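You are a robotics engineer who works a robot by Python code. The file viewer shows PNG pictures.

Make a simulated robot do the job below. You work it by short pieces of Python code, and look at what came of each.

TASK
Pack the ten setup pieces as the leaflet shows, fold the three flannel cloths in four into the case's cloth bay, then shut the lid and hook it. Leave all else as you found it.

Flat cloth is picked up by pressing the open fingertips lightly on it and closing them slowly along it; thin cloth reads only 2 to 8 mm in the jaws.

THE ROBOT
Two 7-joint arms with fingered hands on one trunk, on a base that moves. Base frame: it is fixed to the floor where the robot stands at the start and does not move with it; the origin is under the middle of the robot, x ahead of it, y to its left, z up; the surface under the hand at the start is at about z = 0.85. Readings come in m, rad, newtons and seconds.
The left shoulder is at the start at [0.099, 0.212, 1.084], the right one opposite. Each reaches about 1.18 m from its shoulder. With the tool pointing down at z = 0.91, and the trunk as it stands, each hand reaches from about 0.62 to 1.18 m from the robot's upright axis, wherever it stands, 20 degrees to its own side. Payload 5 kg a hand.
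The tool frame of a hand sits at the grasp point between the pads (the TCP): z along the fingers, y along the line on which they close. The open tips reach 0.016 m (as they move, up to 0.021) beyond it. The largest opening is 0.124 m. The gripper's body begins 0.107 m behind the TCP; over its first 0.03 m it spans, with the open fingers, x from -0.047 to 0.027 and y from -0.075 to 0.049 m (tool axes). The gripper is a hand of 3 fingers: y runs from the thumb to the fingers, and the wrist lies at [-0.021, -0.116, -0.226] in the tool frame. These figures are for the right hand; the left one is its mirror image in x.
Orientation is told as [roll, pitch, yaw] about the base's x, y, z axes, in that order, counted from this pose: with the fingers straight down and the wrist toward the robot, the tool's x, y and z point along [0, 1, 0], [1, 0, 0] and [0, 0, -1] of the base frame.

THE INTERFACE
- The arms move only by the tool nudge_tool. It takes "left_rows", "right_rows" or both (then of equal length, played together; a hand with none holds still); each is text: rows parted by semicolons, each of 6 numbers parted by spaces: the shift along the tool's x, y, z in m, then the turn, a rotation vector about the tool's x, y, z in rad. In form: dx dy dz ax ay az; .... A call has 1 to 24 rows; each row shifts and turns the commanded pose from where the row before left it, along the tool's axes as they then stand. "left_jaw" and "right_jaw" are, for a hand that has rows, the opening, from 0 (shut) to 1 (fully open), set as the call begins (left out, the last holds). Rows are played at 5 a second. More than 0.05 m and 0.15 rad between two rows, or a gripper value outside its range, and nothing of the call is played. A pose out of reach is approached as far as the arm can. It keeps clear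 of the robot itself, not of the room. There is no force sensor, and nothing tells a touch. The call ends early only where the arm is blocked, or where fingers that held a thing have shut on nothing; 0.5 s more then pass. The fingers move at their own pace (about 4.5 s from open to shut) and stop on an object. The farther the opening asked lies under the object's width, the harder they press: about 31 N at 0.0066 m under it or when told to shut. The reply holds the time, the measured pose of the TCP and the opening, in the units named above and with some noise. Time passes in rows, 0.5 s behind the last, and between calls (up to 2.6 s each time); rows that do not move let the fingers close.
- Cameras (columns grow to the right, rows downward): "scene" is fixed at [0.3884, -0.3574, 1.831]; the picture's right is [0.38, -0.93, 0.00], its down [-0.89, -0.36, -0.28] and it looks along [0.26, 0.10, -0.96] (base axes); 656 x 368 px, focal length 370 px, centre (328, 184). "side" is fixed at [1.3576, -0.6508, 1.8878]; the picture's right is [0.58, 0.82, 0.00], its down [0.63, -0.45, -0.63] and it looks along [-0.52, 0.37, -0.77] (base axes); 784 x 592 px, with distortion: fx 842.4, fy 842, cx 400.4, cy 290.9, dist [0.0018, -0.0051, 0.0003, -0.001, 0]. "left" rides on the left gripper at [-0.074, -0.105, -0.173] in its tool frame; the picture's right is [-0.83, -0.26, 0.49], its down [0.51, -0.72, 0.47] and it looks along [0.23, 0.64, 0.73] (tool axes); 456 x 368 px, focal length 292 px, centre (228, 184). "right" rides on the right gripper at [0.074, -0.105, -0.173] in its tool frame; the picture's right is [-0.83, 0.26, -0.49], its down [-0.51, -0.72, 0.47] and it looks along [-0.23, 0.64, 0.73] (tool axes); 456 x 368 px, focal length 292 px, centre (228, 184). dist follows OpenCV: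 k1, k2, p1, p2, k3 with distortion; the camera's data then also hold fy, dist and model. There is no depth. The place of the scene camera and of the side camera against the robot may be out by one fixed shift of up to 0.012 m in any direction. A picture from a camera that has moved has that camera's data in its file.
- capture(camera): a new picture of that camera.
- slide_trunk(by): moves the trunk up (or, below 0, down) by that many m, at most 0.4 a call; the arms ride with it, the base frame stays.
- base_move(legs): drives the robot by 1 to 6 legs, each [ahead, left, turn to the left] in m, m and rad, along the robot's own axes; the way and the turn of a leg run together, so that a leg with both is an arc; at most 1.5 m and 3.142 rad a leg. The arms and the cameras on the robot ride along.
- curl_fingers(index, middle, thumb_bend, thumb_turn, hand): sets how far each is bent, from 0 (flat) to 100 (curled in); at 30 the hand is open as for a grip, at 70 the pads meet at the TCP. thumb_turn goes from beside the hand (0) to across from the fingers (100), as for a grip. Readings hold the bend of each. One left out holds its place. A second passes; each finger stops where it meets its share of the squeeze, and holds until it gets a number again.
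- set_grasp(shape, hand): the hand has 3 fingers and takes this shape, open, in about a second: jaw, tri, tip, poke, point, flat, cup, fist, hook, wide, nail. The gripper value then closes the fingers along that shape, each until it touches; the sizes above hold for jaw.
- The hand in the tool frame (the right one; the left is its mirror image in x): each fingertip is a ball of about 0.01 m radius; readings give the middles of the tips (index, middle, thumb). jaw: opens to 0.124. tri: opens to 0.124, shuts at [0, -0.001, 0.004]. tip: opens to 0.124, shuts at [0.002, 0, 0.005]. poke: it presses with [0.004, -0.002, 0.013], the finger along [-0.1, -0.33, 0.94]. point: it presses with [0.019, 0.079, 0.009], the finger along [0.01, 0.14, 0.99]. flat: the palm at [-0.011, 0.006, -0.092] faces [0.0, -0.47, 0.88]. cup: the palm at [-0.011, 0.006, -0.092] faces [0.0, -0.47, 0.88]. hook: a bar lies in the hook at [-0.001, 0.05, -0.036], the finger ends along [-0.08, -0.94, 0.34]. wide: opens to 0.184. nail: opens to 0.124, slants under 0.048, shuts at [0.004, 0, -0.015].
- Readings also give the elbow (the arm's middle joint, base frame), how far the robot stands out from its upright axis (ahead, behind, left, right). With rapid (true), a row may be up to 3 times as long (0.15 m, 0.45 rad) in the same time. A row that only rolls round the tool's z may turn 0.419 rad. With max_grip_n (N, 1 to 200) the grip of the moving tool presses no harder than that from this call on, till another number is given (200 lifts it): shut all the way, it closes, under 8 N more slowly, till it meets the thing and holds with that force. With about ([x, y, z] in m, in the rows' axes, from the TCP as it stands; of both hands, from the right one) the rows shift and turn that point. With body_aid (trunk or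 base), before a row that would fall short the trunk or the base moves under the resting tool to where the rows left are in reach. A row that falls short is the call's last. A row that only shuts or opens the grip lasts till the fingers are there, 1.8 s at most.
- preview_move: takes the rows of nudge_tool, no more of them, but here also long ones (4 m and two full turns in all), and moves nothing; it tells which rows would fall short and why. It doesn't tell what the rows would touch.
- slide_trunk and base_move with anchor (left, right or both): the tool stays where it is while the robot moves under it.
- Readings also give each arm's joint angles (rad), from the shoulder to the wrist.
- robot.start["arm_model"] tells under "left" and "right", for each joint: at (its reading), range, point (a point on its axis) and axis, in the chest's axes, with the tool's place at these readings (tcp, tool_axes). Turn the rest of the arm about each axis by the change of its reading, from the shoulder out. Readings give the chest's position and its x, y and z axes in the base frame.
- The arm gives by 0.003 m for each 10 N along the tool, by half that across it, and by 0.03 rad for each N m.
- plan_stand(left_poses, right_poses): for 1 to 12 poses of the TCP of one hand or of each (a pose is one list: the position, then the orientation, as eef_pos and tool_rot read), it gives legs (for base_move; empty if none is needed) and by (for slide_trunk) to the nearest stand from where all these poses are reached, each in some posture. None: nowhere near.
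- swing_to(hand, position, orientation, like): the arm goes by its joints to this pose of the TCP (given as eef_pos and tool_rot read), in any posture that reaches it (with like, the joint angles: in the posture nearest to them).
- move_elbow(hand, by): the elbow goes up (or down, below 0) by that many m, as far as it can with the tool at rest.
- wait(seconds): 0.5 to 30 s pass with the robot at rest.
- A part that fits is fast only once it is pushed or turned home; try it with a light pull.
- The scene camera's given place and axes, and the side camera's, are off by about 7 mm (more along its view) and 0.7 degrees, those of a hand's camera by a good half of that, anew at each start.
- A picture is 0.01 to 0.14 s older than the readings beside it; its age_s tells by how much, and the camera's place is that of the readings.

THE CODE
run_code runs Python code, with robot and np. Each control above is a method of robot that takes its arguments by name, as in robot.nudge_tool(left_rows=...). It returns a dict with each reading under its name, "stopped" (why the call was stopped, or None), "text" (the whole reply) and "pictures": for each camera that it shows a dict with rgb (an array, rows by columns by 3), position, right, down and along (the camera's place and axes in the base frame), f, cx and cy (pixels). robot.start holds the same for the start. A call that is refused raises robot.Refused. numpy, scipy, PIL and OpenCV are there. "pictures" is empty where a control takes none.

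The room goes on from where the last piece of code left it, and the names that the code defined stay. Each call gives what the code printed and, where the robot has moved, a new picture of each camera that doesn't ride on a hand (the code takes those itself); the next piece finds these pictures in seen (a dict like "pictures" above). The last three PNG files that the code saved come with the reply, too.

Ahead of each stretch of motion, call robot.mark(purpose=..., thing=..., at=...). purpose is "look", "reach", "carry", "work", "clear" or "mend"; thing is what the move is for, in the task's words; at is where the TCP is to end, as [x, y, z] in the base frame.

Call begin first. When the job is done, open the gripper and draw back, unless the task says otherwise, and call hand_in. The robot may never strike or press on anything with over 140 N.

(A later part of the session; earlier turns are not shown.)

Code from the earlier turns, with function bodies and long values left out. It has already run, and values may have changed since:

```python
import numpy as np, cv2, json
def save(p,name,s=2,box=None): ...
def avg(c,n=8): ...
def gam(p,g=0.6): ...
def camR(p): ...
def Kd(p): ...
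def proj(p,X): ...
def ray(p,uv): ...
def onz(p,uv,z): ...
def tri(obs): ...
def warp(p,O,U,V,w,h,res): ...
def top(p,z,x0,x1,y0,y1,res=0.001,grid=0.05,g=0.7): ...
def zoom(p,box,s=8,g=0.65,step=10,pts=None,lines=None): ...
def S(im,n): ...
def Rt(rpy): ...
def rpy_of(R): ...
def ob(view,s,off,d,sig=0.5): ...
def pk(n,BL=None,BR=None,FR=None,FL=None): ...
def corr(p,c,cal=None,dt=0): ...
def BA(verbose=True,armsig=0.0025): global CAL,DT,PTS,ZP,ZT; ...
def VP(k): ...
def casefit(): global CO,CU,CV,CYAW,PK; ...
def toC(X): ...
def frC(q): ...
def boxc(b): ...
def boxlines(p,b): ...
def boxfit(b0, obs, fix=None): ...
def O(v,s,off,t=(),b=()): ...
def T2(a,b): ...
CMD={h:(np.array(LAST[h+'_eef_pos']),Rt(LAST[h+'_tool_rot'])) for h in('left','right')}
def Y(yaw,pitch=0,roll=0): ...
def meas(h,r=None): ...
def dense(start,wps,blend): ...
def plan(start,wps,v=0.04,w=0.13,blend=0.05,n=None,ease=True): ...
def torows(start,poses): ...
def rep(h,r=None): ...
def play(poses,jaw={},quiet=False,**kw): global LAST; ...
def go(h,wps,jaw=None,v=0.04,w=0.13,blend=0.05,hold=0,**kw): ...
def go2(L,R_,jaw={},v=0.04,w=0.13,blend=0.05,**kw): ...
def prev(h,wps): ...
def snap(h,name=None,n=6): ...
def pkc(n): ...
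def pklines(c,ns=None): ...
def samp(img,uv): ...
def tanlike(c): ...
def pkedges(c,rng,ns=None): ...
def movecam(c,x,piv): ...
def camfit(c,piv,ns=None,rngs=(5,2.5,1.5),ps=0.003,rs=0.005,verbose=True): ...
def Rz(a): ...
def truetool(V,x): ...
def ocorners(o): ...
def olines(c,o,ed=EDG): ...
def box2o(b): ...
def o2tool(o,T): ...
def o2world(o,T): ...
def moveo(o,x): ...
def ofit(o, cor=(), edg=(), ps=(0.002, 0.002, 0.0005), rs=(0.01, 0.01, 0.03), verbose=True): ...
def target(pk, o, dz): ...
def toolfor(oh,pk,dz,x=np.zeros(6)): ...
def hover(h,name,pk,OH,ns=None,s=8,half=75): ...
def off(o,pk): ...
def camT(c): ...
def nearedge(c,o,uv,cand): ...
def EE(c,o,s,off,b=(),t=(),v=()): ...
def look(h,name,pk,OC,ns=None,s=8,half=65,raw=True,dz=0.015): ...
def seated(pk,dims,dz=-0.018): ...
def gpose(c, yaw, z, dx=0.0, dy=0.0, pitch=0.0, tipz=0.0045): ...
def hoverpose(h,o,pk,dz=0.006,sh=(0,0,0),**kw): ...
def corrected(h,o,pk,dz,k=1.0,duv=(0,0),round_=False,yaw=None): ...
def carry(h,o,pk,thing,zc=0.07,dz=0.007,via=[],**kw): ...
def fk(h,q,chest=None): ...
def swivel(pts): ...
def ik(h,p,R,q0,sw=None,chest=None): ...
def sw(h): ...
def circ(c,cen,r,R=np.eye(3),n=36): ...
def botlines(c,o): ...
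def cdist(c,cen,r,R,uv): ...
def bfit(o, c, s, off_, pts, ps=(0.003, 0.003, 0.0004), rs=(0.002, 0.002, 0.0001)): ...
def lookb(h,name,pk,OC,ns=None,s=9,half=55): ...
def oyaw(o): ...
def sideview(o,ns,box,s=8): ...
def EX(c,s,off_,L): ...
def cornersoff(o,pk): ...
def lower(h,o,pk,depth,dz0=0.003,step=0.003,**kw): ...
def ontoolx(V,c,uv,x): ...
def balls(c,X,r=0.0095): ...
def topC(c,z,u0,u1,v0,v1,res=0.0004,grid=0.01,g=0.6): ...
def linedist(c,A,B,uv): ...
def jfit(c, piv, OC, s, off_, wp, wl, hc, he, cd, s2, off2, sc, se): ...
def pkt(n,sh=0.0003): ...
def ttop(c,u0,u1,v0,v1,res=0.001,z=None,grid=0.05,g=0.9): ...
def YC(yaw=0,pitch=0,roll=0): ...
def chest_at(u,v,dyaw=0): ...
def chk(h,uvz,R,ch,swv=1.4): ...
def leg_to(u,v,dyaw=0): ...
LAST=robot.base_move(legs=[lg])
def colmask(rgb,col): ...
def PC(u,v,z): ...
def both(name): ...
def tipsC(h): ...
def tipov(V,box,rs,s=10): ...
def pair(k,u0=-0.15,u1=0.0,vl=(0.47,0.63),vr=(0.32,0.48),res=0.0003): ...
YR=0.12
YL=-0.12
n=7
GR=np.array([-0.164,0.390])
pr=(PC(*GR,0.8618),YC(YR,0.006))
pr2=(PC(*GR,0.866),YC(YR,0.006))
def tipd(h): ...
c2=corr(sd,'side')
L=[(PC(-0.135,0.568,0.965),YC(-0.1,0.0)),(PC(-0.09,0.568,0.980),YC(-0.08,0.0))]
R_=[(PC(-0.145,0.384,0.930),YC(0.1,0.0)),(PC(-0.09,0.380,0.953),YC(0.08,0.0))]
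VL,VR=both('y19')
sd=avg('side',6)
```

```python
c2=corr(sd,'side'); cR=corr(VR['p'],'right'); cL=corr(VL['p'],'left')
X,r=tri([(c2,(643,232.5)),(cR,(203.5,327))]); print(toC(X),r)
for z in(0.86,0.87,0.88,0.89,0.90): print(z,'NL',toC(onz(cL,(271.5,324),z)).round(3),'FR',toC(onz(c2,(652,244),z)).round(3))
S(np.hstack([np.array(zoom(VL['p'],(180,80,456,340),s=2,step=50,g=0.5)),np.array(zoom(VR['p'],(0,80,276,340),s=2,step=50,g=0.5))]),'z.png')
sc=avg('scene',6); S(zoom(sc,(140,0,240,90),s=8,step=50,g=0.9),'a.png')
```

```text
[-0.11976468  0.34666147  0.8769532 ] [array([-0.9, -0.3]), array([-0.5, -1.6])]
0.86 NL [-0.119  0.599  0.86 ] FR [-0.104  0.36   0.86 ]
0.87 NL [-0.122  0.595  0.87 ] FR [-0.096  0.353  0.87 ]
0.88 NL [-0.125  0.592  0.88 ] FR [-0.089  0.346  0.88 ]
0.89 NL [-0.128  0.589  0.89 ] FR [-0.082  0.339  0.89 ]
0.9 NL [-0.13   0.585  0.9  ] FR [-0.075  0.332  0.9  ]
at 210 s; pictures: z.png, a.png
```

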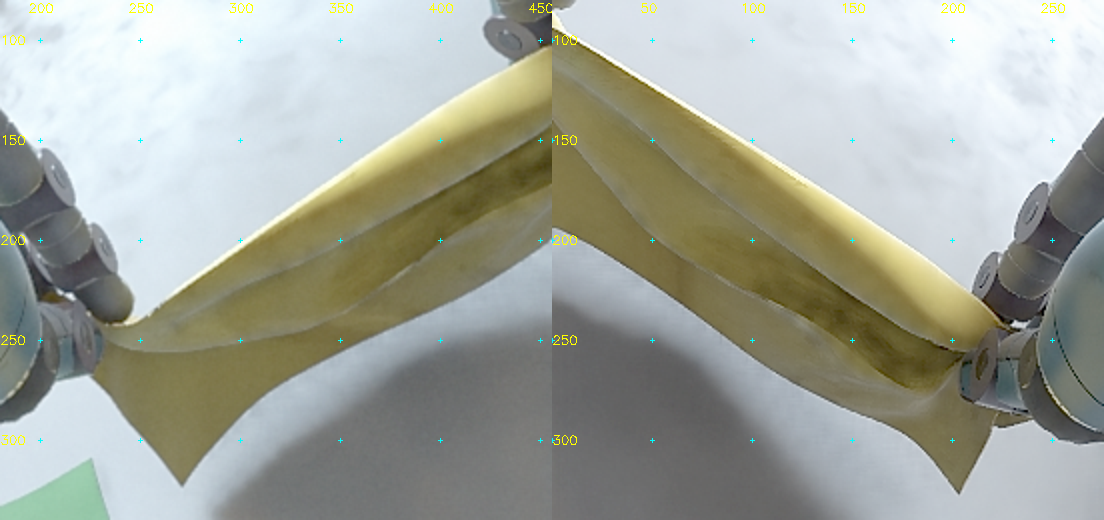

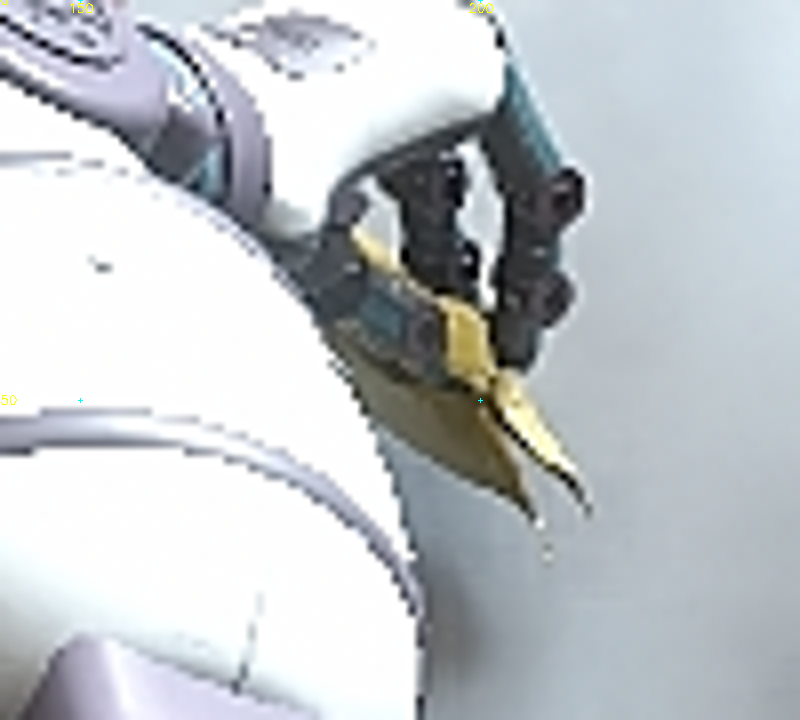

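```python
L=[(PC(-0.11,0.568,0.962),YC(-0.06,-0.03)),(PC(-0.18,0.568,0.937),YC(0.0,-0.10)),(PC(-0.232,0.567,0.896),YC(0.02,-0.15))]
R_=[(PC(-0.11,0.380,0.935),YC(0.09,-0.03)),(PC(-0.18,0.379,0.910),YC(0.14,-0.10)),(PC(-0.206,0.379,0.892),YC(0.16,-0.15))]
def sync2(L,R_,ns):
    out={}
    for h,W in(('left',L),('right',R_)):
        ps=[]; cur=CMD[h]
        for w_,n in zip(W,ns):
            ps+=plan(cur,[w_],n=n,ease=False); cur=w_
        out[h]=ps
    return out
play(sync2(L,R_,(2,5,4)))
print(tipd('left'),tipd('right'))
VL,VR=both('y20')
sd=avg('side',6); S(zoom(sd,(580,110,784,270),s=5,step=50,g=0.8),'a.png')
```

```text
left pos [0.7607 0.4608 0.8957] rpy [-0.004, -0.15, -0.229] err mm [ 0.  -0.5 -0.3] rot err [-0.004  0.001 -0.   ] gap 0.0 tips [[-0.0092, 0.0064, 0.0042], [0.0169, 0.0127, 0.0053], [0.0056, -0.0028, -0.0005]] q [1.567, 0.963, -1.164, 2.114, 0.588, -1.318, 1.143] elb [0.479, 0.9329, 1.0601]
right pos [0.74   0.2715 0.8916] rpy [0.002, -0.148, -0.087] err mm [ 0.5 -1.2 -0.4] rot err [0.002 0.002 0.003] gap 0.0 tips [[0.0084, 0.0039, 0.0045], [-0.0165, 0.0024, 0.0046], [-0.0003, -0.0141, 0.0055]] q [2.19, 0.576, -1.908, 1.955, 0.698, -1.11, 1.539] elb [0.377, -0.1032, 1.227]
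[0.018 0.02 ] [0.02   0.0231]
at 224 s; pictures: scene, side, h.png, a.png
```

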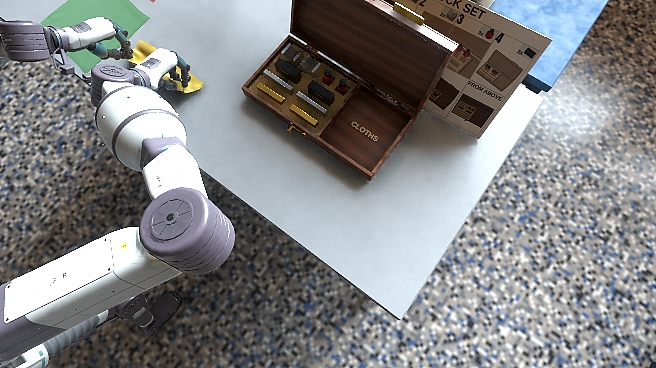

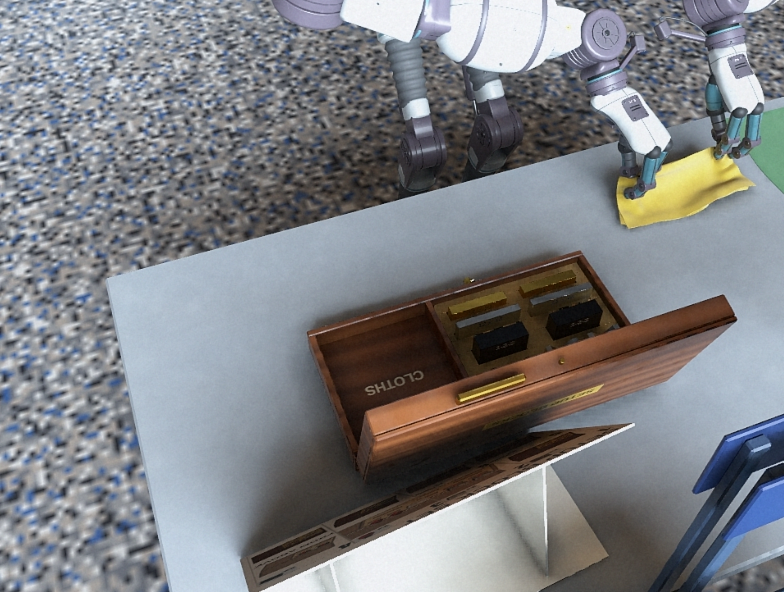

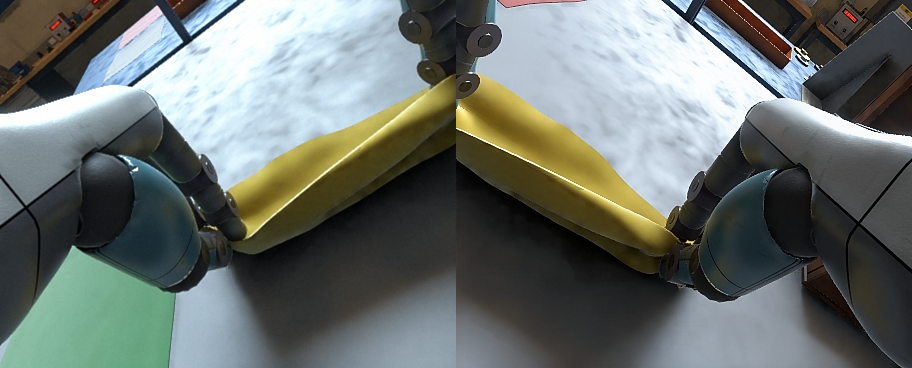

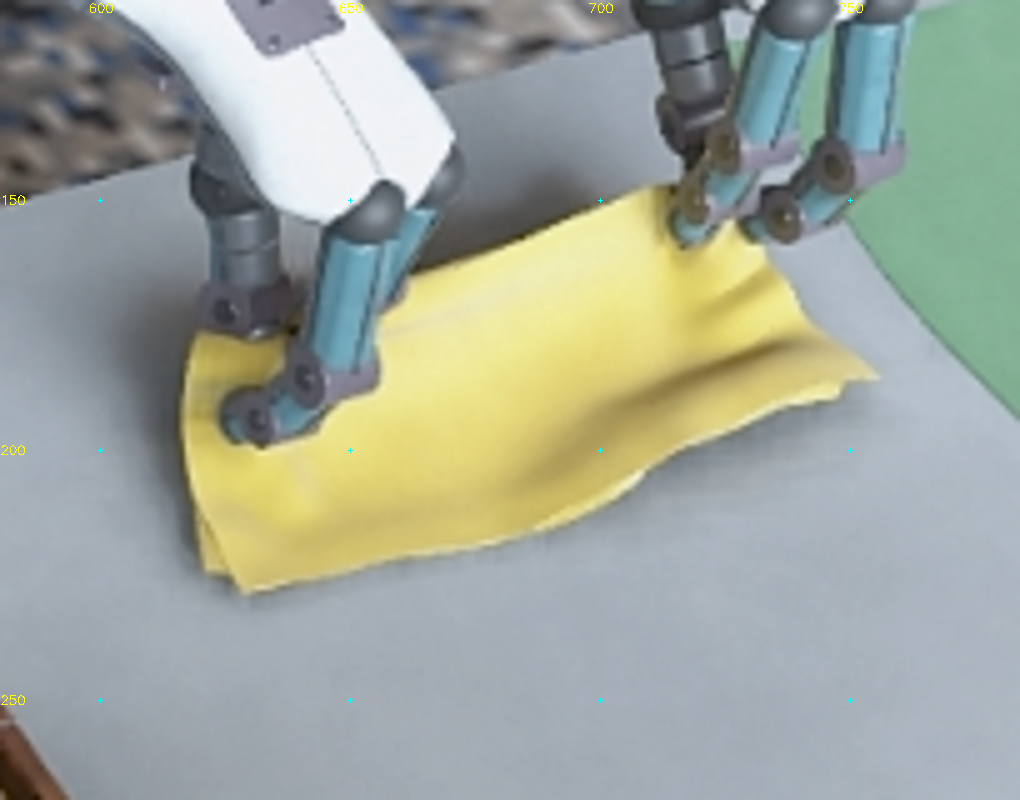

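```python
L=[(PC(-0.240,0.568,0.874),YC(0.0,-0.16))]; R_=[(PC(-0.213,0.378,0.873),YC(0.17,-0.16))]
t0=LAST['time']
play(sync2(L,R_,(2,)),quiet=True); print(LAST['time']-t0)
robot.mark(purpose='clear',thing='yellow flannel cloth',at=[float(x) for x in PC(-0.25,0.37,0.93)])
L=[(PC(-0.245,0.569,0.875),YC(0.0,-0.16)),(PC(-0.270,0.572,0.884),YC(-0.02,-0.16))]
R_=[(PC(-0.218,0.377,0.874),YC(0.17,-0.16)),(PC(-0.255,0.372,0.884),YC(0.19,-0.16))]
play(sync2(L,R_,(5,5)),{'left':0.07,'right':0.07}); print(LAST['time']-t0)
VL,VR=both('y21')
sd=avg('side',6); S(zoom(sd,(570,100,784,260),s=5,step=50,g=0.8),'a.png')
```

```text
16.0
left pos [0.7255 0.476  0.884 ] rpy [-0.004, -0.162, -0.267] err mm [0.4 0.5 0. ] rot err [-0.004 -0.001  0.002] gap 0.0696 tips [[-0.0078, 0.0451, 0.0051], [0.0161, 0.0454, 0.005], [-0.0001, -0.0457, 0.0043]] q [1.534, 1.035, -1.183, 2.206, 0.557, -1.279, 1.168] elb [0.4559, 0.9599, 1.064]
right pos [0.6912 0.2775 0.8849] rpy [0.002, -0.159, -0.059] err mm [ 0.9 -0.5  0.9] rot err [0.002 0.001 0.001] gap 0.0702 tips [[0.0082, 0.0456, 0.005], [-0.0156, 0.0442, 0.0046], [-0.0001, -0.0459, 0.0042]] q [2.192, 0.62, -1.932, 2.086, 0.63, -1.152, 1.6] elb [0.362, -0.1181, 1.224]
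18.5
at 231 s; pictures: scene, side, h.png, a.png
```

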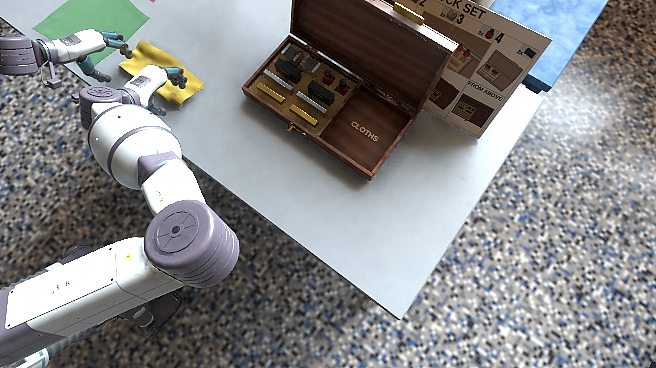

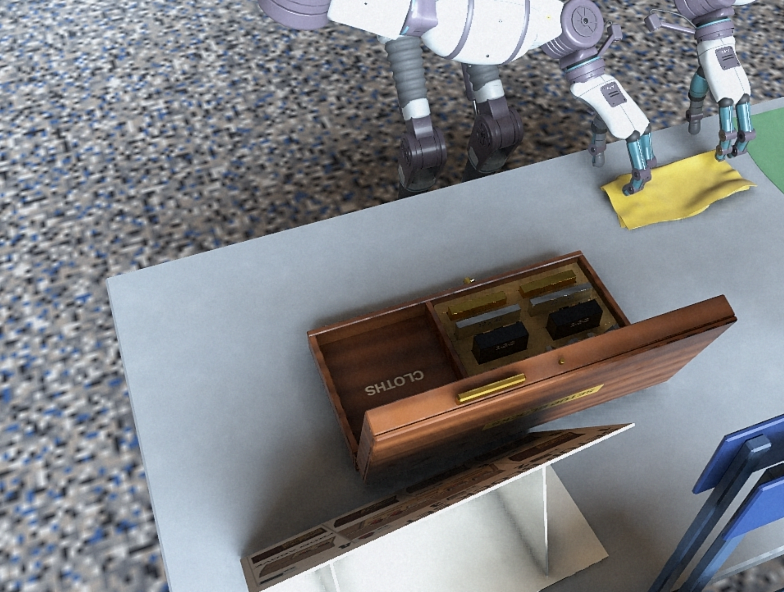

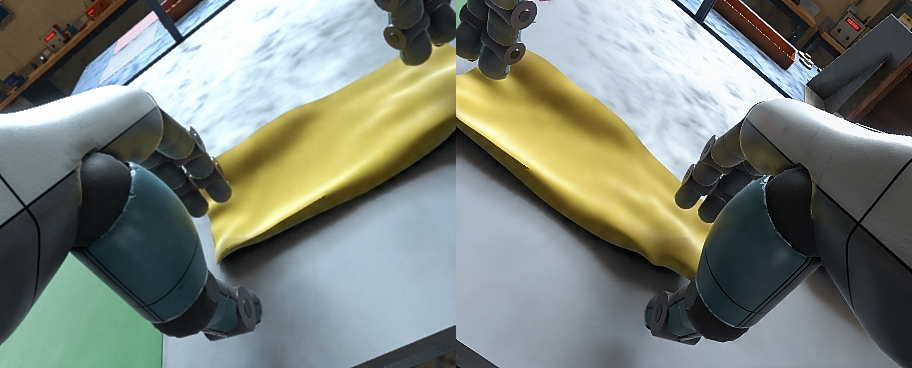

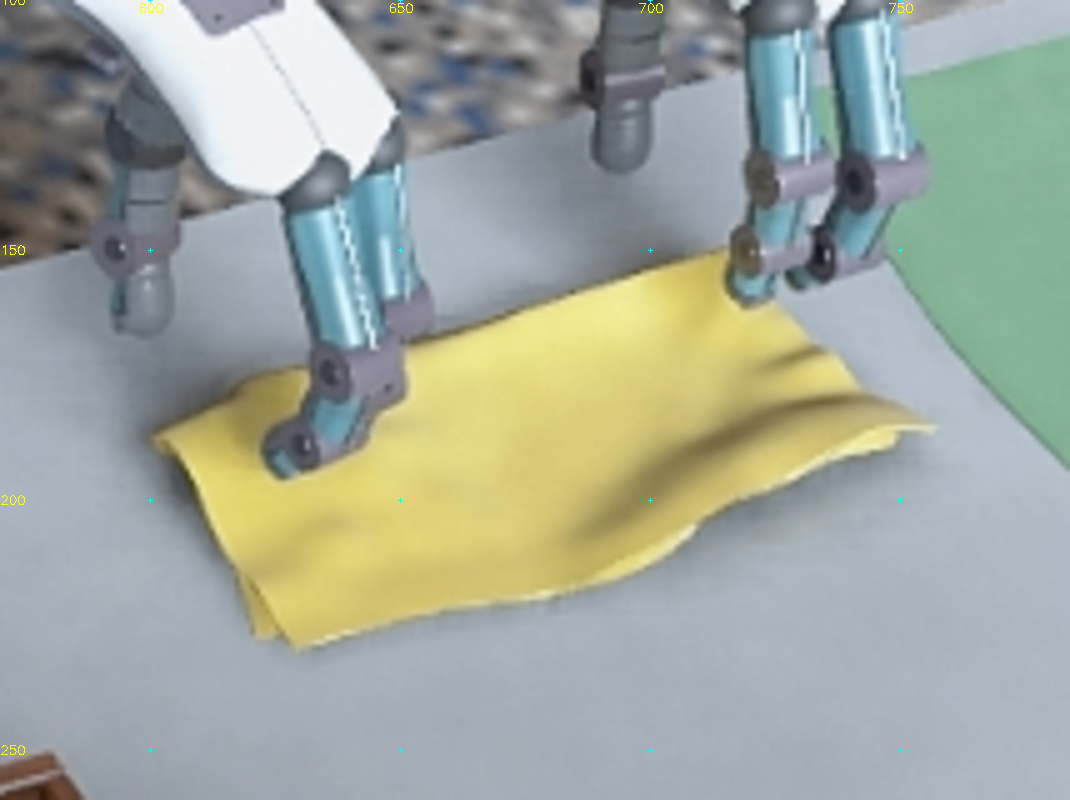

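```python
c2=corr(sd,'side'); sc=avg('scene',6); c1=corr(sc,'scene')
S(np.hstack([np.array(ttop(c2,-0.34,-0.08,0.32,0.64,0.0005,z=0.853,grid=0.02)),np.array(ttop(c1,-0.34,-0.08,0.32,0.64,0.0005,z=0.853,grid=0.02))]),'c.png')
S(pair('y21',-0.32,-0.10,(0.36,0.62),(0.32,0.58),0.0004),'b.png')
S(np.hstack([np.array(zoom(VL['p'],(190,30,456,280),s=2.5 if False else 2,step=50,g=0.6)),np.array(zoom(VR['p'],(0,30,266,280),s=2,step=50,g=0.6))]),'z.png')
```

```text
at 231 s; pictures: c.png, b.png, z.png
```

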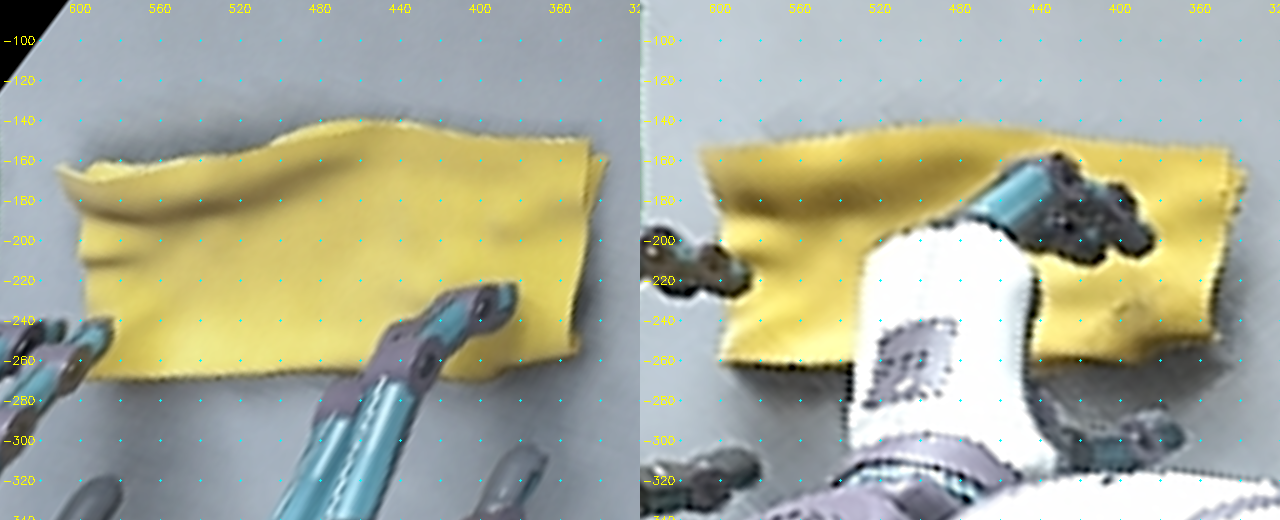

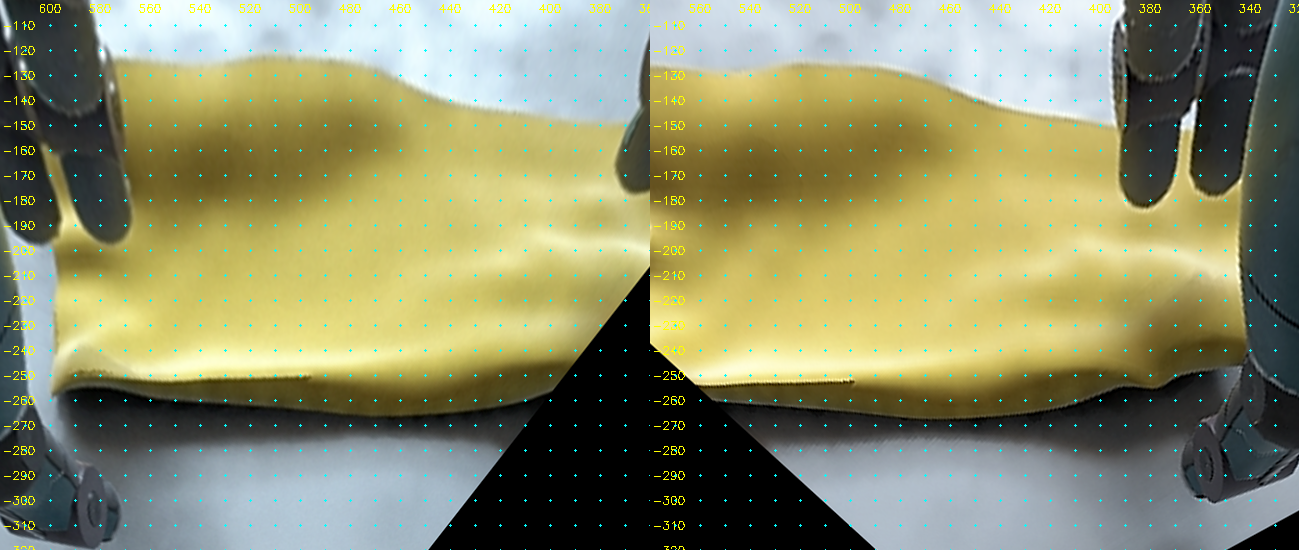

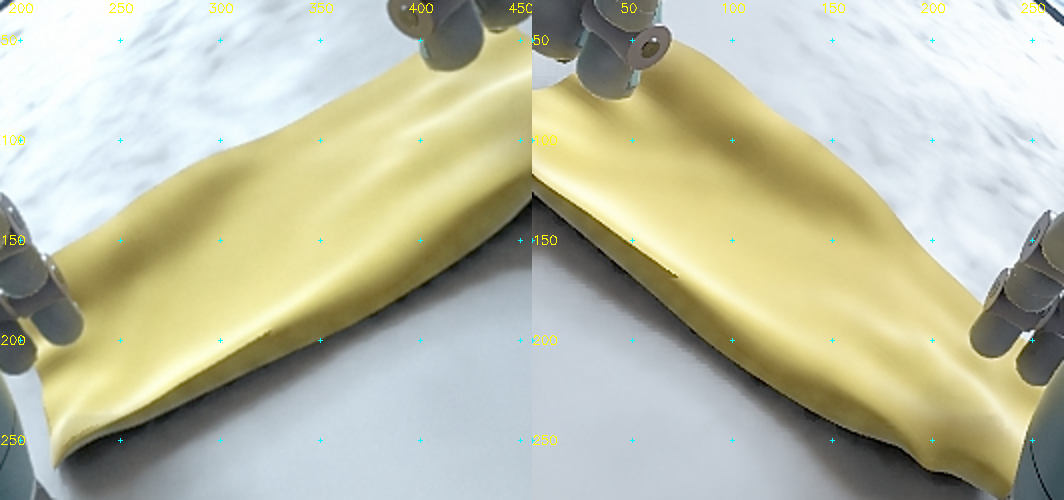

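```python
for st in((-0.97,0.37),(-0.93,0.25),(-0.92,0.15),(-0.92,0.05)):
    ch=chest_at(*st); print(st)
    chk('right',(0.0,-0.02,1.0),YC(1.57),ch,1.8); chk('right',(0.0,-0.15,0.885),YC(1.57,-0.15),ch,1.8)
ch=chest_at(-0.97,0.37); chk('right',(-0.205,0.476,0.865),YC(1.57),ch,1.8)
GR=np.array([-0.203,0.476]); Y2=1.571+0.0
L=[(PC(-0.275,0.585,0.93),YC(-0.02,-0.12)),(PC(-0.22,0.74,1.0),YC(-0.05,0))]
R_=[(PC(-0.255,0.375,0.915),YC(0.3,-0.12)),(PC(GR[0],GR[1]-0.005,0.92),YC(Y2-0.1,0.0)),(PC(*GR,0.89),YC(Y2,0.006))]
print(prev('left',L)); print(prev('right',R_))
```

```text
(-0.97, 0.37)
right (0.0, -0.02, 1.0) [ 2.16  0.39 -1.96  0.16  2.57 -1.66 -1.77] err 0.019 elbow [-0.43  0.01  1.21]
right (0.0, -0.15, 0.885) [ 2.03  0.53 -2.09  0.16  2.83 -1.59 -1.99] err 0.058 elbow [-0.46 -0.06  1.15]
(-0.93, 0.25)
right (0.0, -0.02, 1.0) [ 2.22  0.54 -1.84  0.73  2.44 -1.42 -1.46] err 0.000 elbow [-0.42 -0.18  1.24]
right (0.0, -0.15, 0.885) [ 2.    0.44 -1.86  0.16  2.64 -1.65 -1.88] err 0.008 elbow [-0.4  -0.14  1.14]
(-0.92, 0.15)
right (0.0, -0.02, 1.0) [ 2.24  0.5  -1.83  0.89  2.41 -1.29 -1.32] err 0.000 elbow [-0.4  -0.26  1.25]
right (0.0, -0.15, 0.885) [ 2.04  0.57 -1.79  0.64  2.56 -1.4  -1.66] err 0.000 elbow [-0.41 -0.29  1.17]
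(-0.92, 0.05)
right (0.0, -0.02, 1.0) [ 2.23  0.39 -1.82  0.91  2.39 -1.22 -1.21] err 0.000 elbow [-0.38 -0.31  1.25]
right (0.0, -0.15, 0.885) [ 2.06  0.53 -1.81  0.8   2.55 -1.24 -1.54] err 0.000 elbow [-0.41 -0.38  1.17]
right (-0.205, 0.476, 0.865) [ 2.13  0.39 -1.85  1.44  2.08 -0.78 -0.76] err 0.000 elbow [-0.43  0.01  1.2 ]
every row is in reach
left fingertips at the last pose, as now bent (base frame): [[0.856, 0.605, 0.995], [0.863, 0.628, 0.995], [0.772, 0.64, 0.996]]
every row is in reach
right fingertips at the last pose, as now bent (base frame): [[0.77, 0.41, 0.885], [0.793, 0.404, 0.885], [0.756, 0.321, 0.886]]
at 231 s; pictures: scene, side
```

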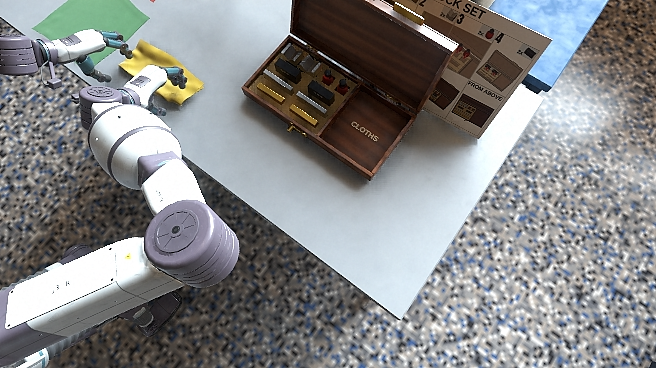

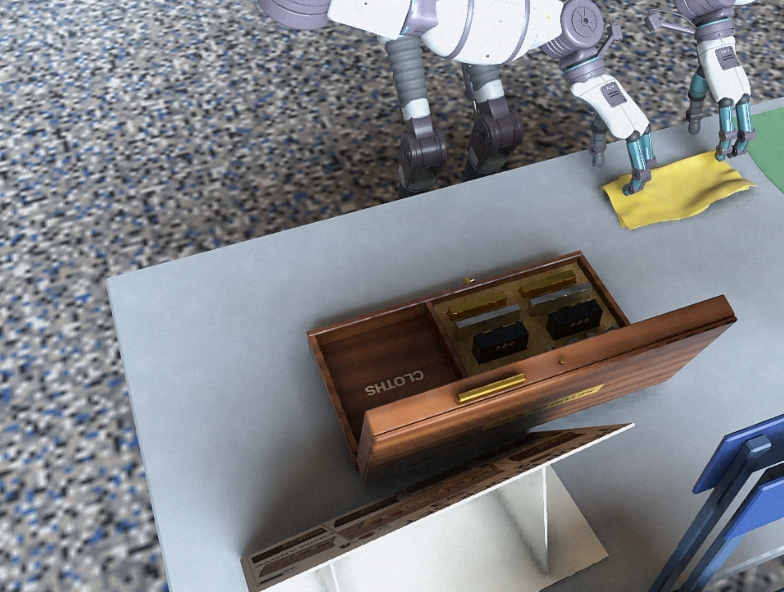

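```python
robot.mark(purpose='reach',thing='yellow flannel cloth, middle of the strip',at=[float(x) for x in PC(*GR,0.863)])
pr_=plan(CMD['right'],R_,0.03,0.14,0.02); pl_=plan(CMD['left'],L,0.03,0.13,0.03)
print(len(pr_),len(pl_))
play({'left':pl_,'right':pr_},{'right':0.08})
VL,VR=both('y22'); print(tipsC('right').round(4).tolist())
sd=avg('side',6); c2=corr(sd,'side'); sc=avg('scene',6); c1=corr(sc,'scene')
S(np.hstack([np.array(ttop(c2,-0.34,-0.08,0.32,0.64,0.0005,z=0.853,grid=0.02)),np.array(ttop(corr(VR['p'],'right'),-0.34,-0.08,0.32,0.64,0.0005,z=0.853,grid=0.02))]),'c.png')
```

```text
12 9
left pos [0.8156 0.6259 1.0003] rpy [0.0, 0.0, -0.302] err mm [ 0.6 -0.1  0.3] rot err [-0.     0.    -0.003] gap 0.0696 tips [[-0.0078, 0.0451, 0.0051], [0.0161, 0.0454, 0.005], [-0.0001, -0.0457, 0.0043]] q [1.731, 1.197, -1.063, 1.929, 1.119, -1.248, 0.658] elb [0.426, 1.008, 1.141]
right pos [0.767  0.3655 0.8909] rpy [0.002, 0.005, 1.323] err mm [ 0.7 -0.4  0.9] rot err [0.001 0.002 0.001] gap 0.0795 tips [[0.0078, 0.0492, 0.0051], [-0.0149, 0.0488, 0.0045], [0.0002, -0.0501, 0.0041]] q [2.117, 0.4, -1.773, 1.445, 2.026, -0.853, -0.719] elb [0.4301, -0.035, 1.199]
[[-0.2101, 0.5249, 0.8856], [-0.1874, 0.5246, 0.8861], [-0.2024, 0.4256, 0.8871]]
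at 234 s; pictures: scene, side, h.png, c.png
```

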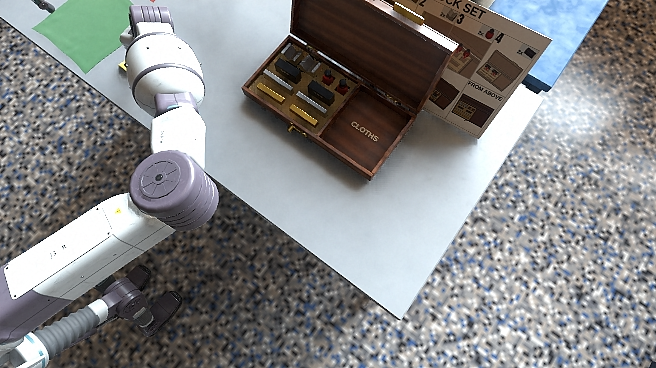

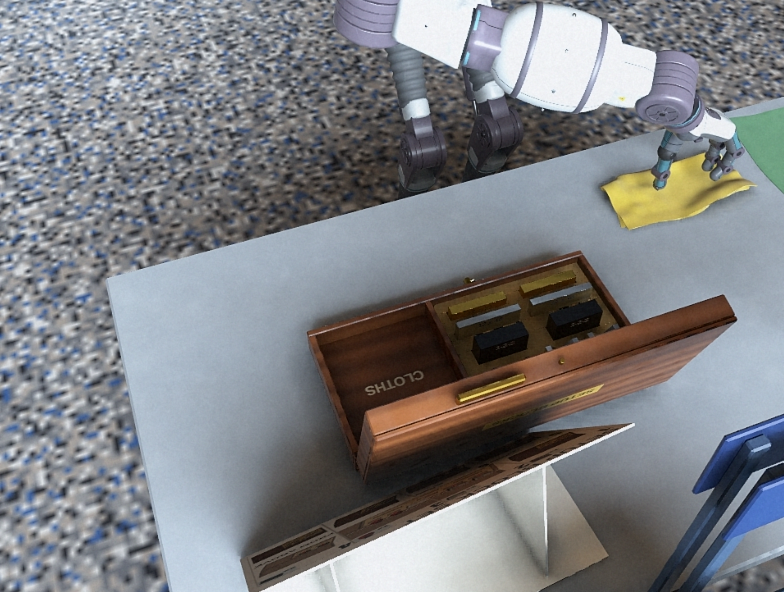

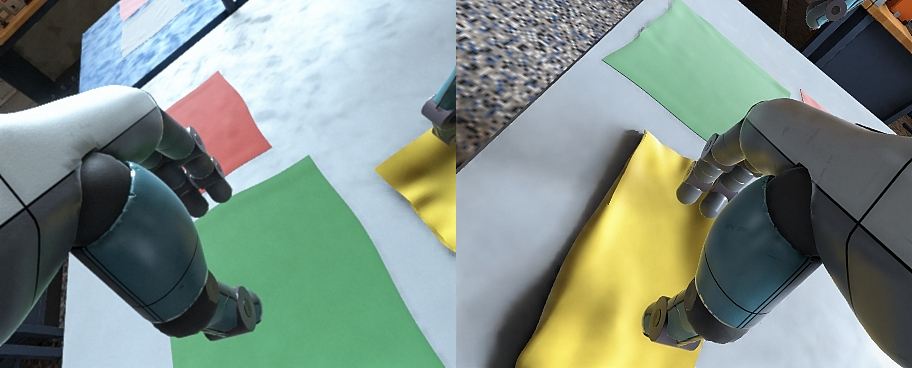

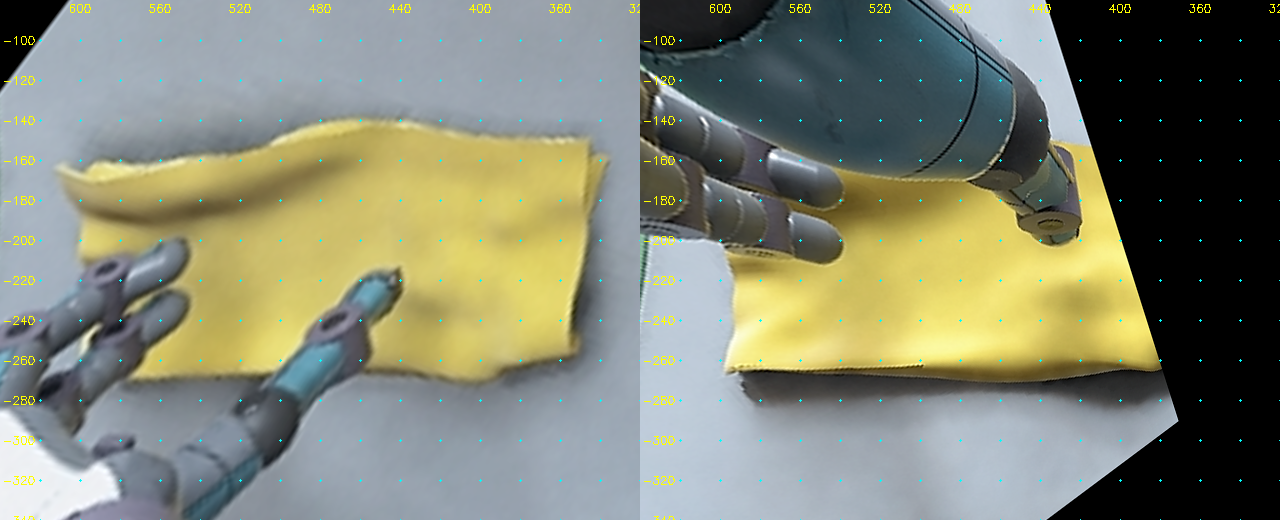

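```python
GR=np.array([-0.207,0.474])
pr=(PC(*GR,0.8635),YC(Y2,0.006))
go('right',[pr],v=0.011); print(tipsC('right').round(4).tolist())
VL,VR=both('y23')
sd=avg('side',6); S(zoom(sd,(570,100,784,260),s=5,step=50,g=0.8),'a.png')
```

```text
right pos [0.7627 0.364  0.8641] rpy [0.0, 0.005, 1.323] err mm [ 0.7 -1.   0.6] rot err [ 0.001 -0.     0.001] gap 0.0795 tips [[0.0078, 0.0492, 0.0051], [-0.0149, 0.0488, 0.0045], [0.0002, -0.0501, 0.0041]] q [2.093, 0.403, -1.794, 1.45, 2.014, -0.819, -0.728] elb [0.4288, -0.0371, 1.1877]
[[-0.2139, 0.5224, 0.8588], [-0.1912, 0.522, 0.8594], [-0.2062, 0.4231, 0.8603]]
at 235 s; pictures: scene, side, h.png, a.png
```

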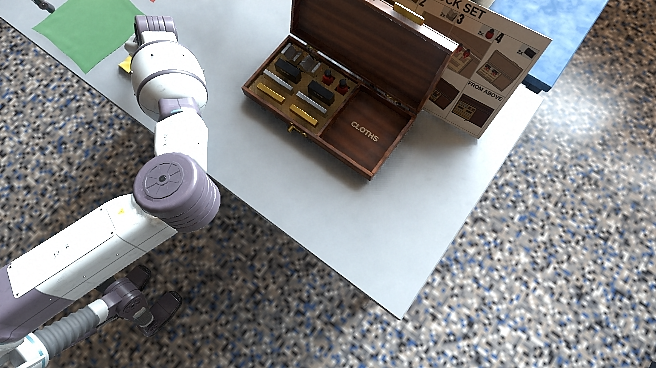

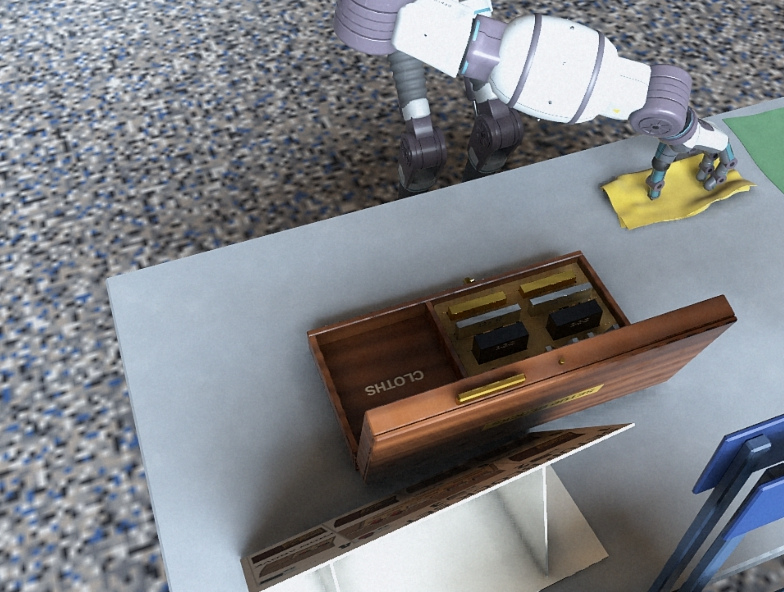

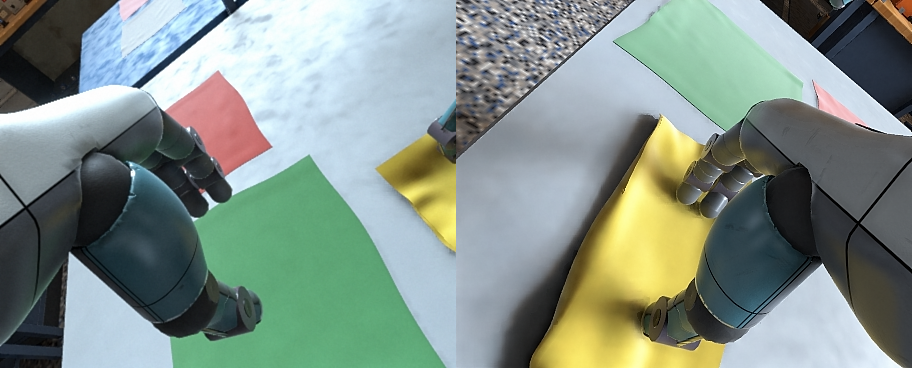

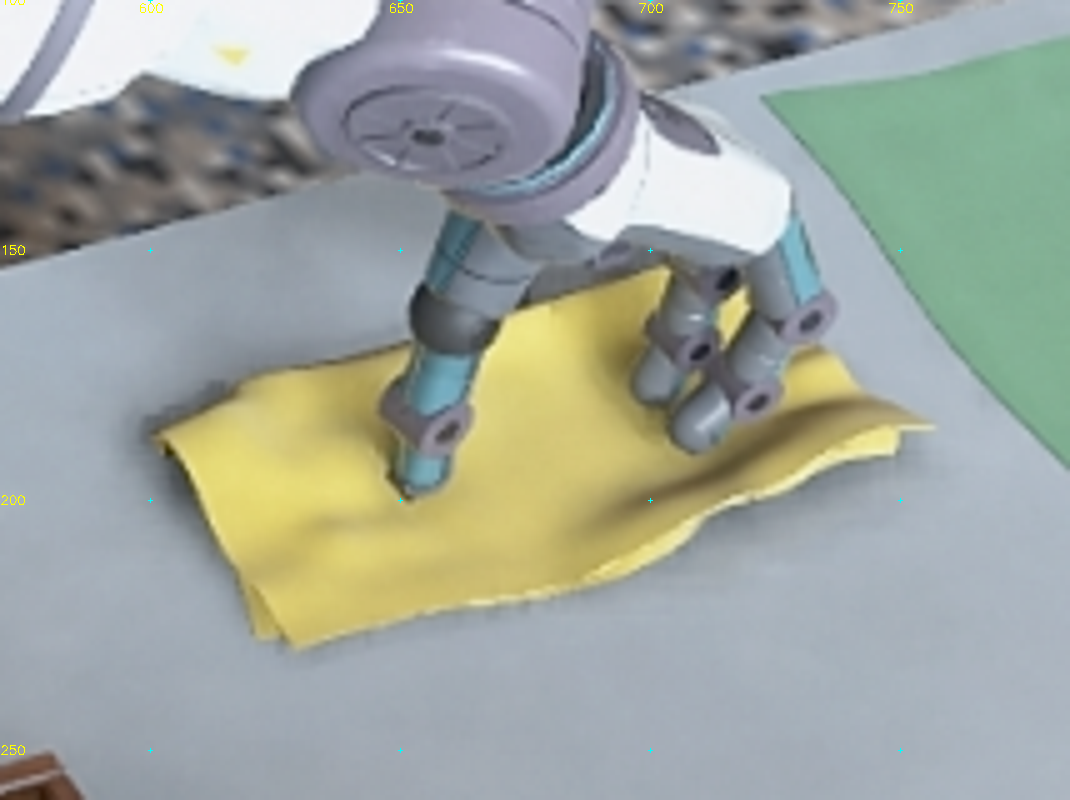

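```python
pr=(PC(*GR,0.860),YC(Y2,0.006))
go('right',[pr],v=0.011); print(tipsC('right').round(4).tolist())
VR=snap('right','y24R'); S(zoom(VR['p'],(120,100,300,368),s=3,step=50,g=0.8),'z.png')
```

```text
right pos [0.7626 0.3642 0.8633] rpy [-0.002, 0.0, 1.322] err mm [ 0.6 -0.8  3.3] rot err [ 0.005 -0.003  0.   ] gap 0.0804 tips [[0.0078, 0.0492, 0.0051], [-0.0151, 0.0486, 0.0035], [0.0002, -0.0501, 0.0041]] q [2.087, 0.405, -1.791, 1.45, 2.014, -0.813, -0.731] elb [0.4291, -0.0371, 1.186]
[[-0.214, 0.5226, 0.8582], [-0.1911, 0.522, 0.8598], [-0.2064, 0.4233, 0.8592]]
at 236 s; pictures: scene, side, z.png
```

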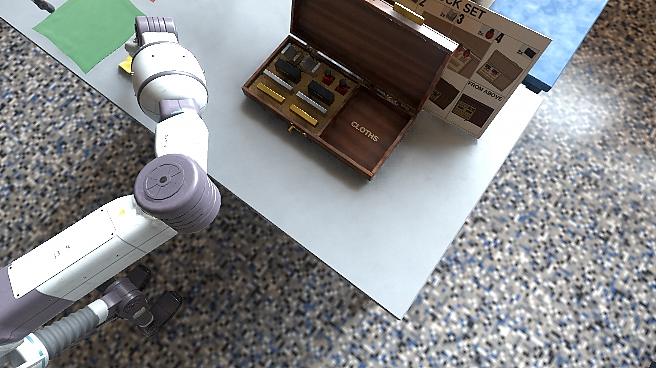

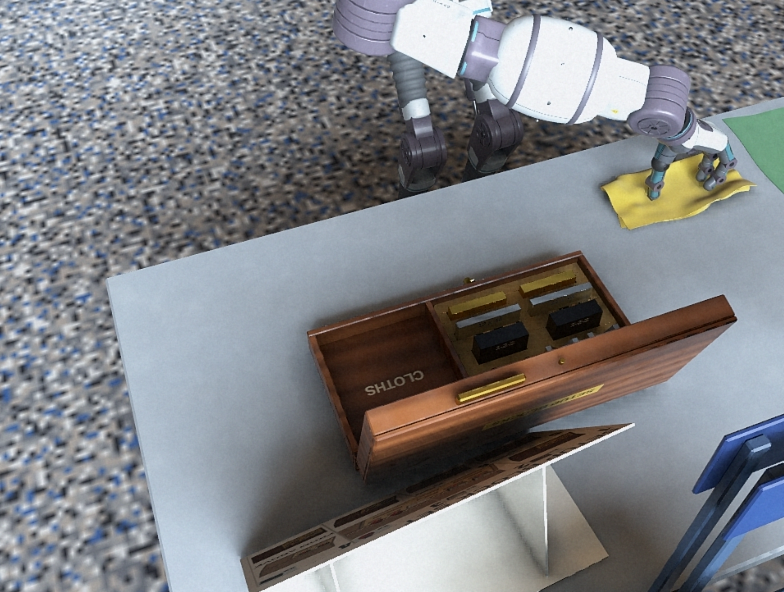

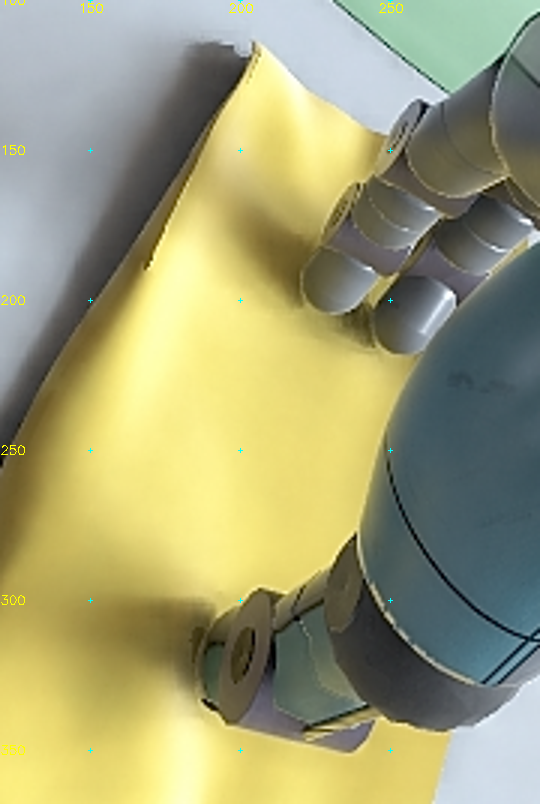

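```python
robot.mark(purpose='work',thing='yellow flannel cloth: second fold',at=[float(x) for x in pr[0]])
play({'right':[pr]*14},{'right':0},max_grip_n=14); print(tipsC('right').round(4).tolist(),tipd('right'))
VL,VR=both('y25')
sd=avg('side',6); S(zoom(sd,(570,100,784,260),s=5,step=50,g=0.8),'a.png')
S(zoom(VR['p'],(80,100,300,368),s=3,step=50,g=0.8),'z.png')
```

```text
right pos [0.7625 0.3645 0.8646] rpy [0.0, 0.005, 1.323] err mm [ 0.5 -0.5  4.6] rot err [ 0.001 -0.     0.001] gap 0.0 tips [[0.0089, 0.0074, 0.0062], [-0.0158, 0.0061, 0.0044], [0.0002, -0.0138, 0.0051]] q [2.091, 0.401, -1.792, 1.449, 2.014, -0.819, -0.728] elb [0.43, -0.036, 1.1869]
[[-0.2153, 0.481, 0.8584], [-0.1906, 0.4798, 0.8602], [-0.2065, 0.4598, 0.8596]] [0.0229 0.0255]
at 242 s; pictures: scene, side, h.png, a.png, z.png
```

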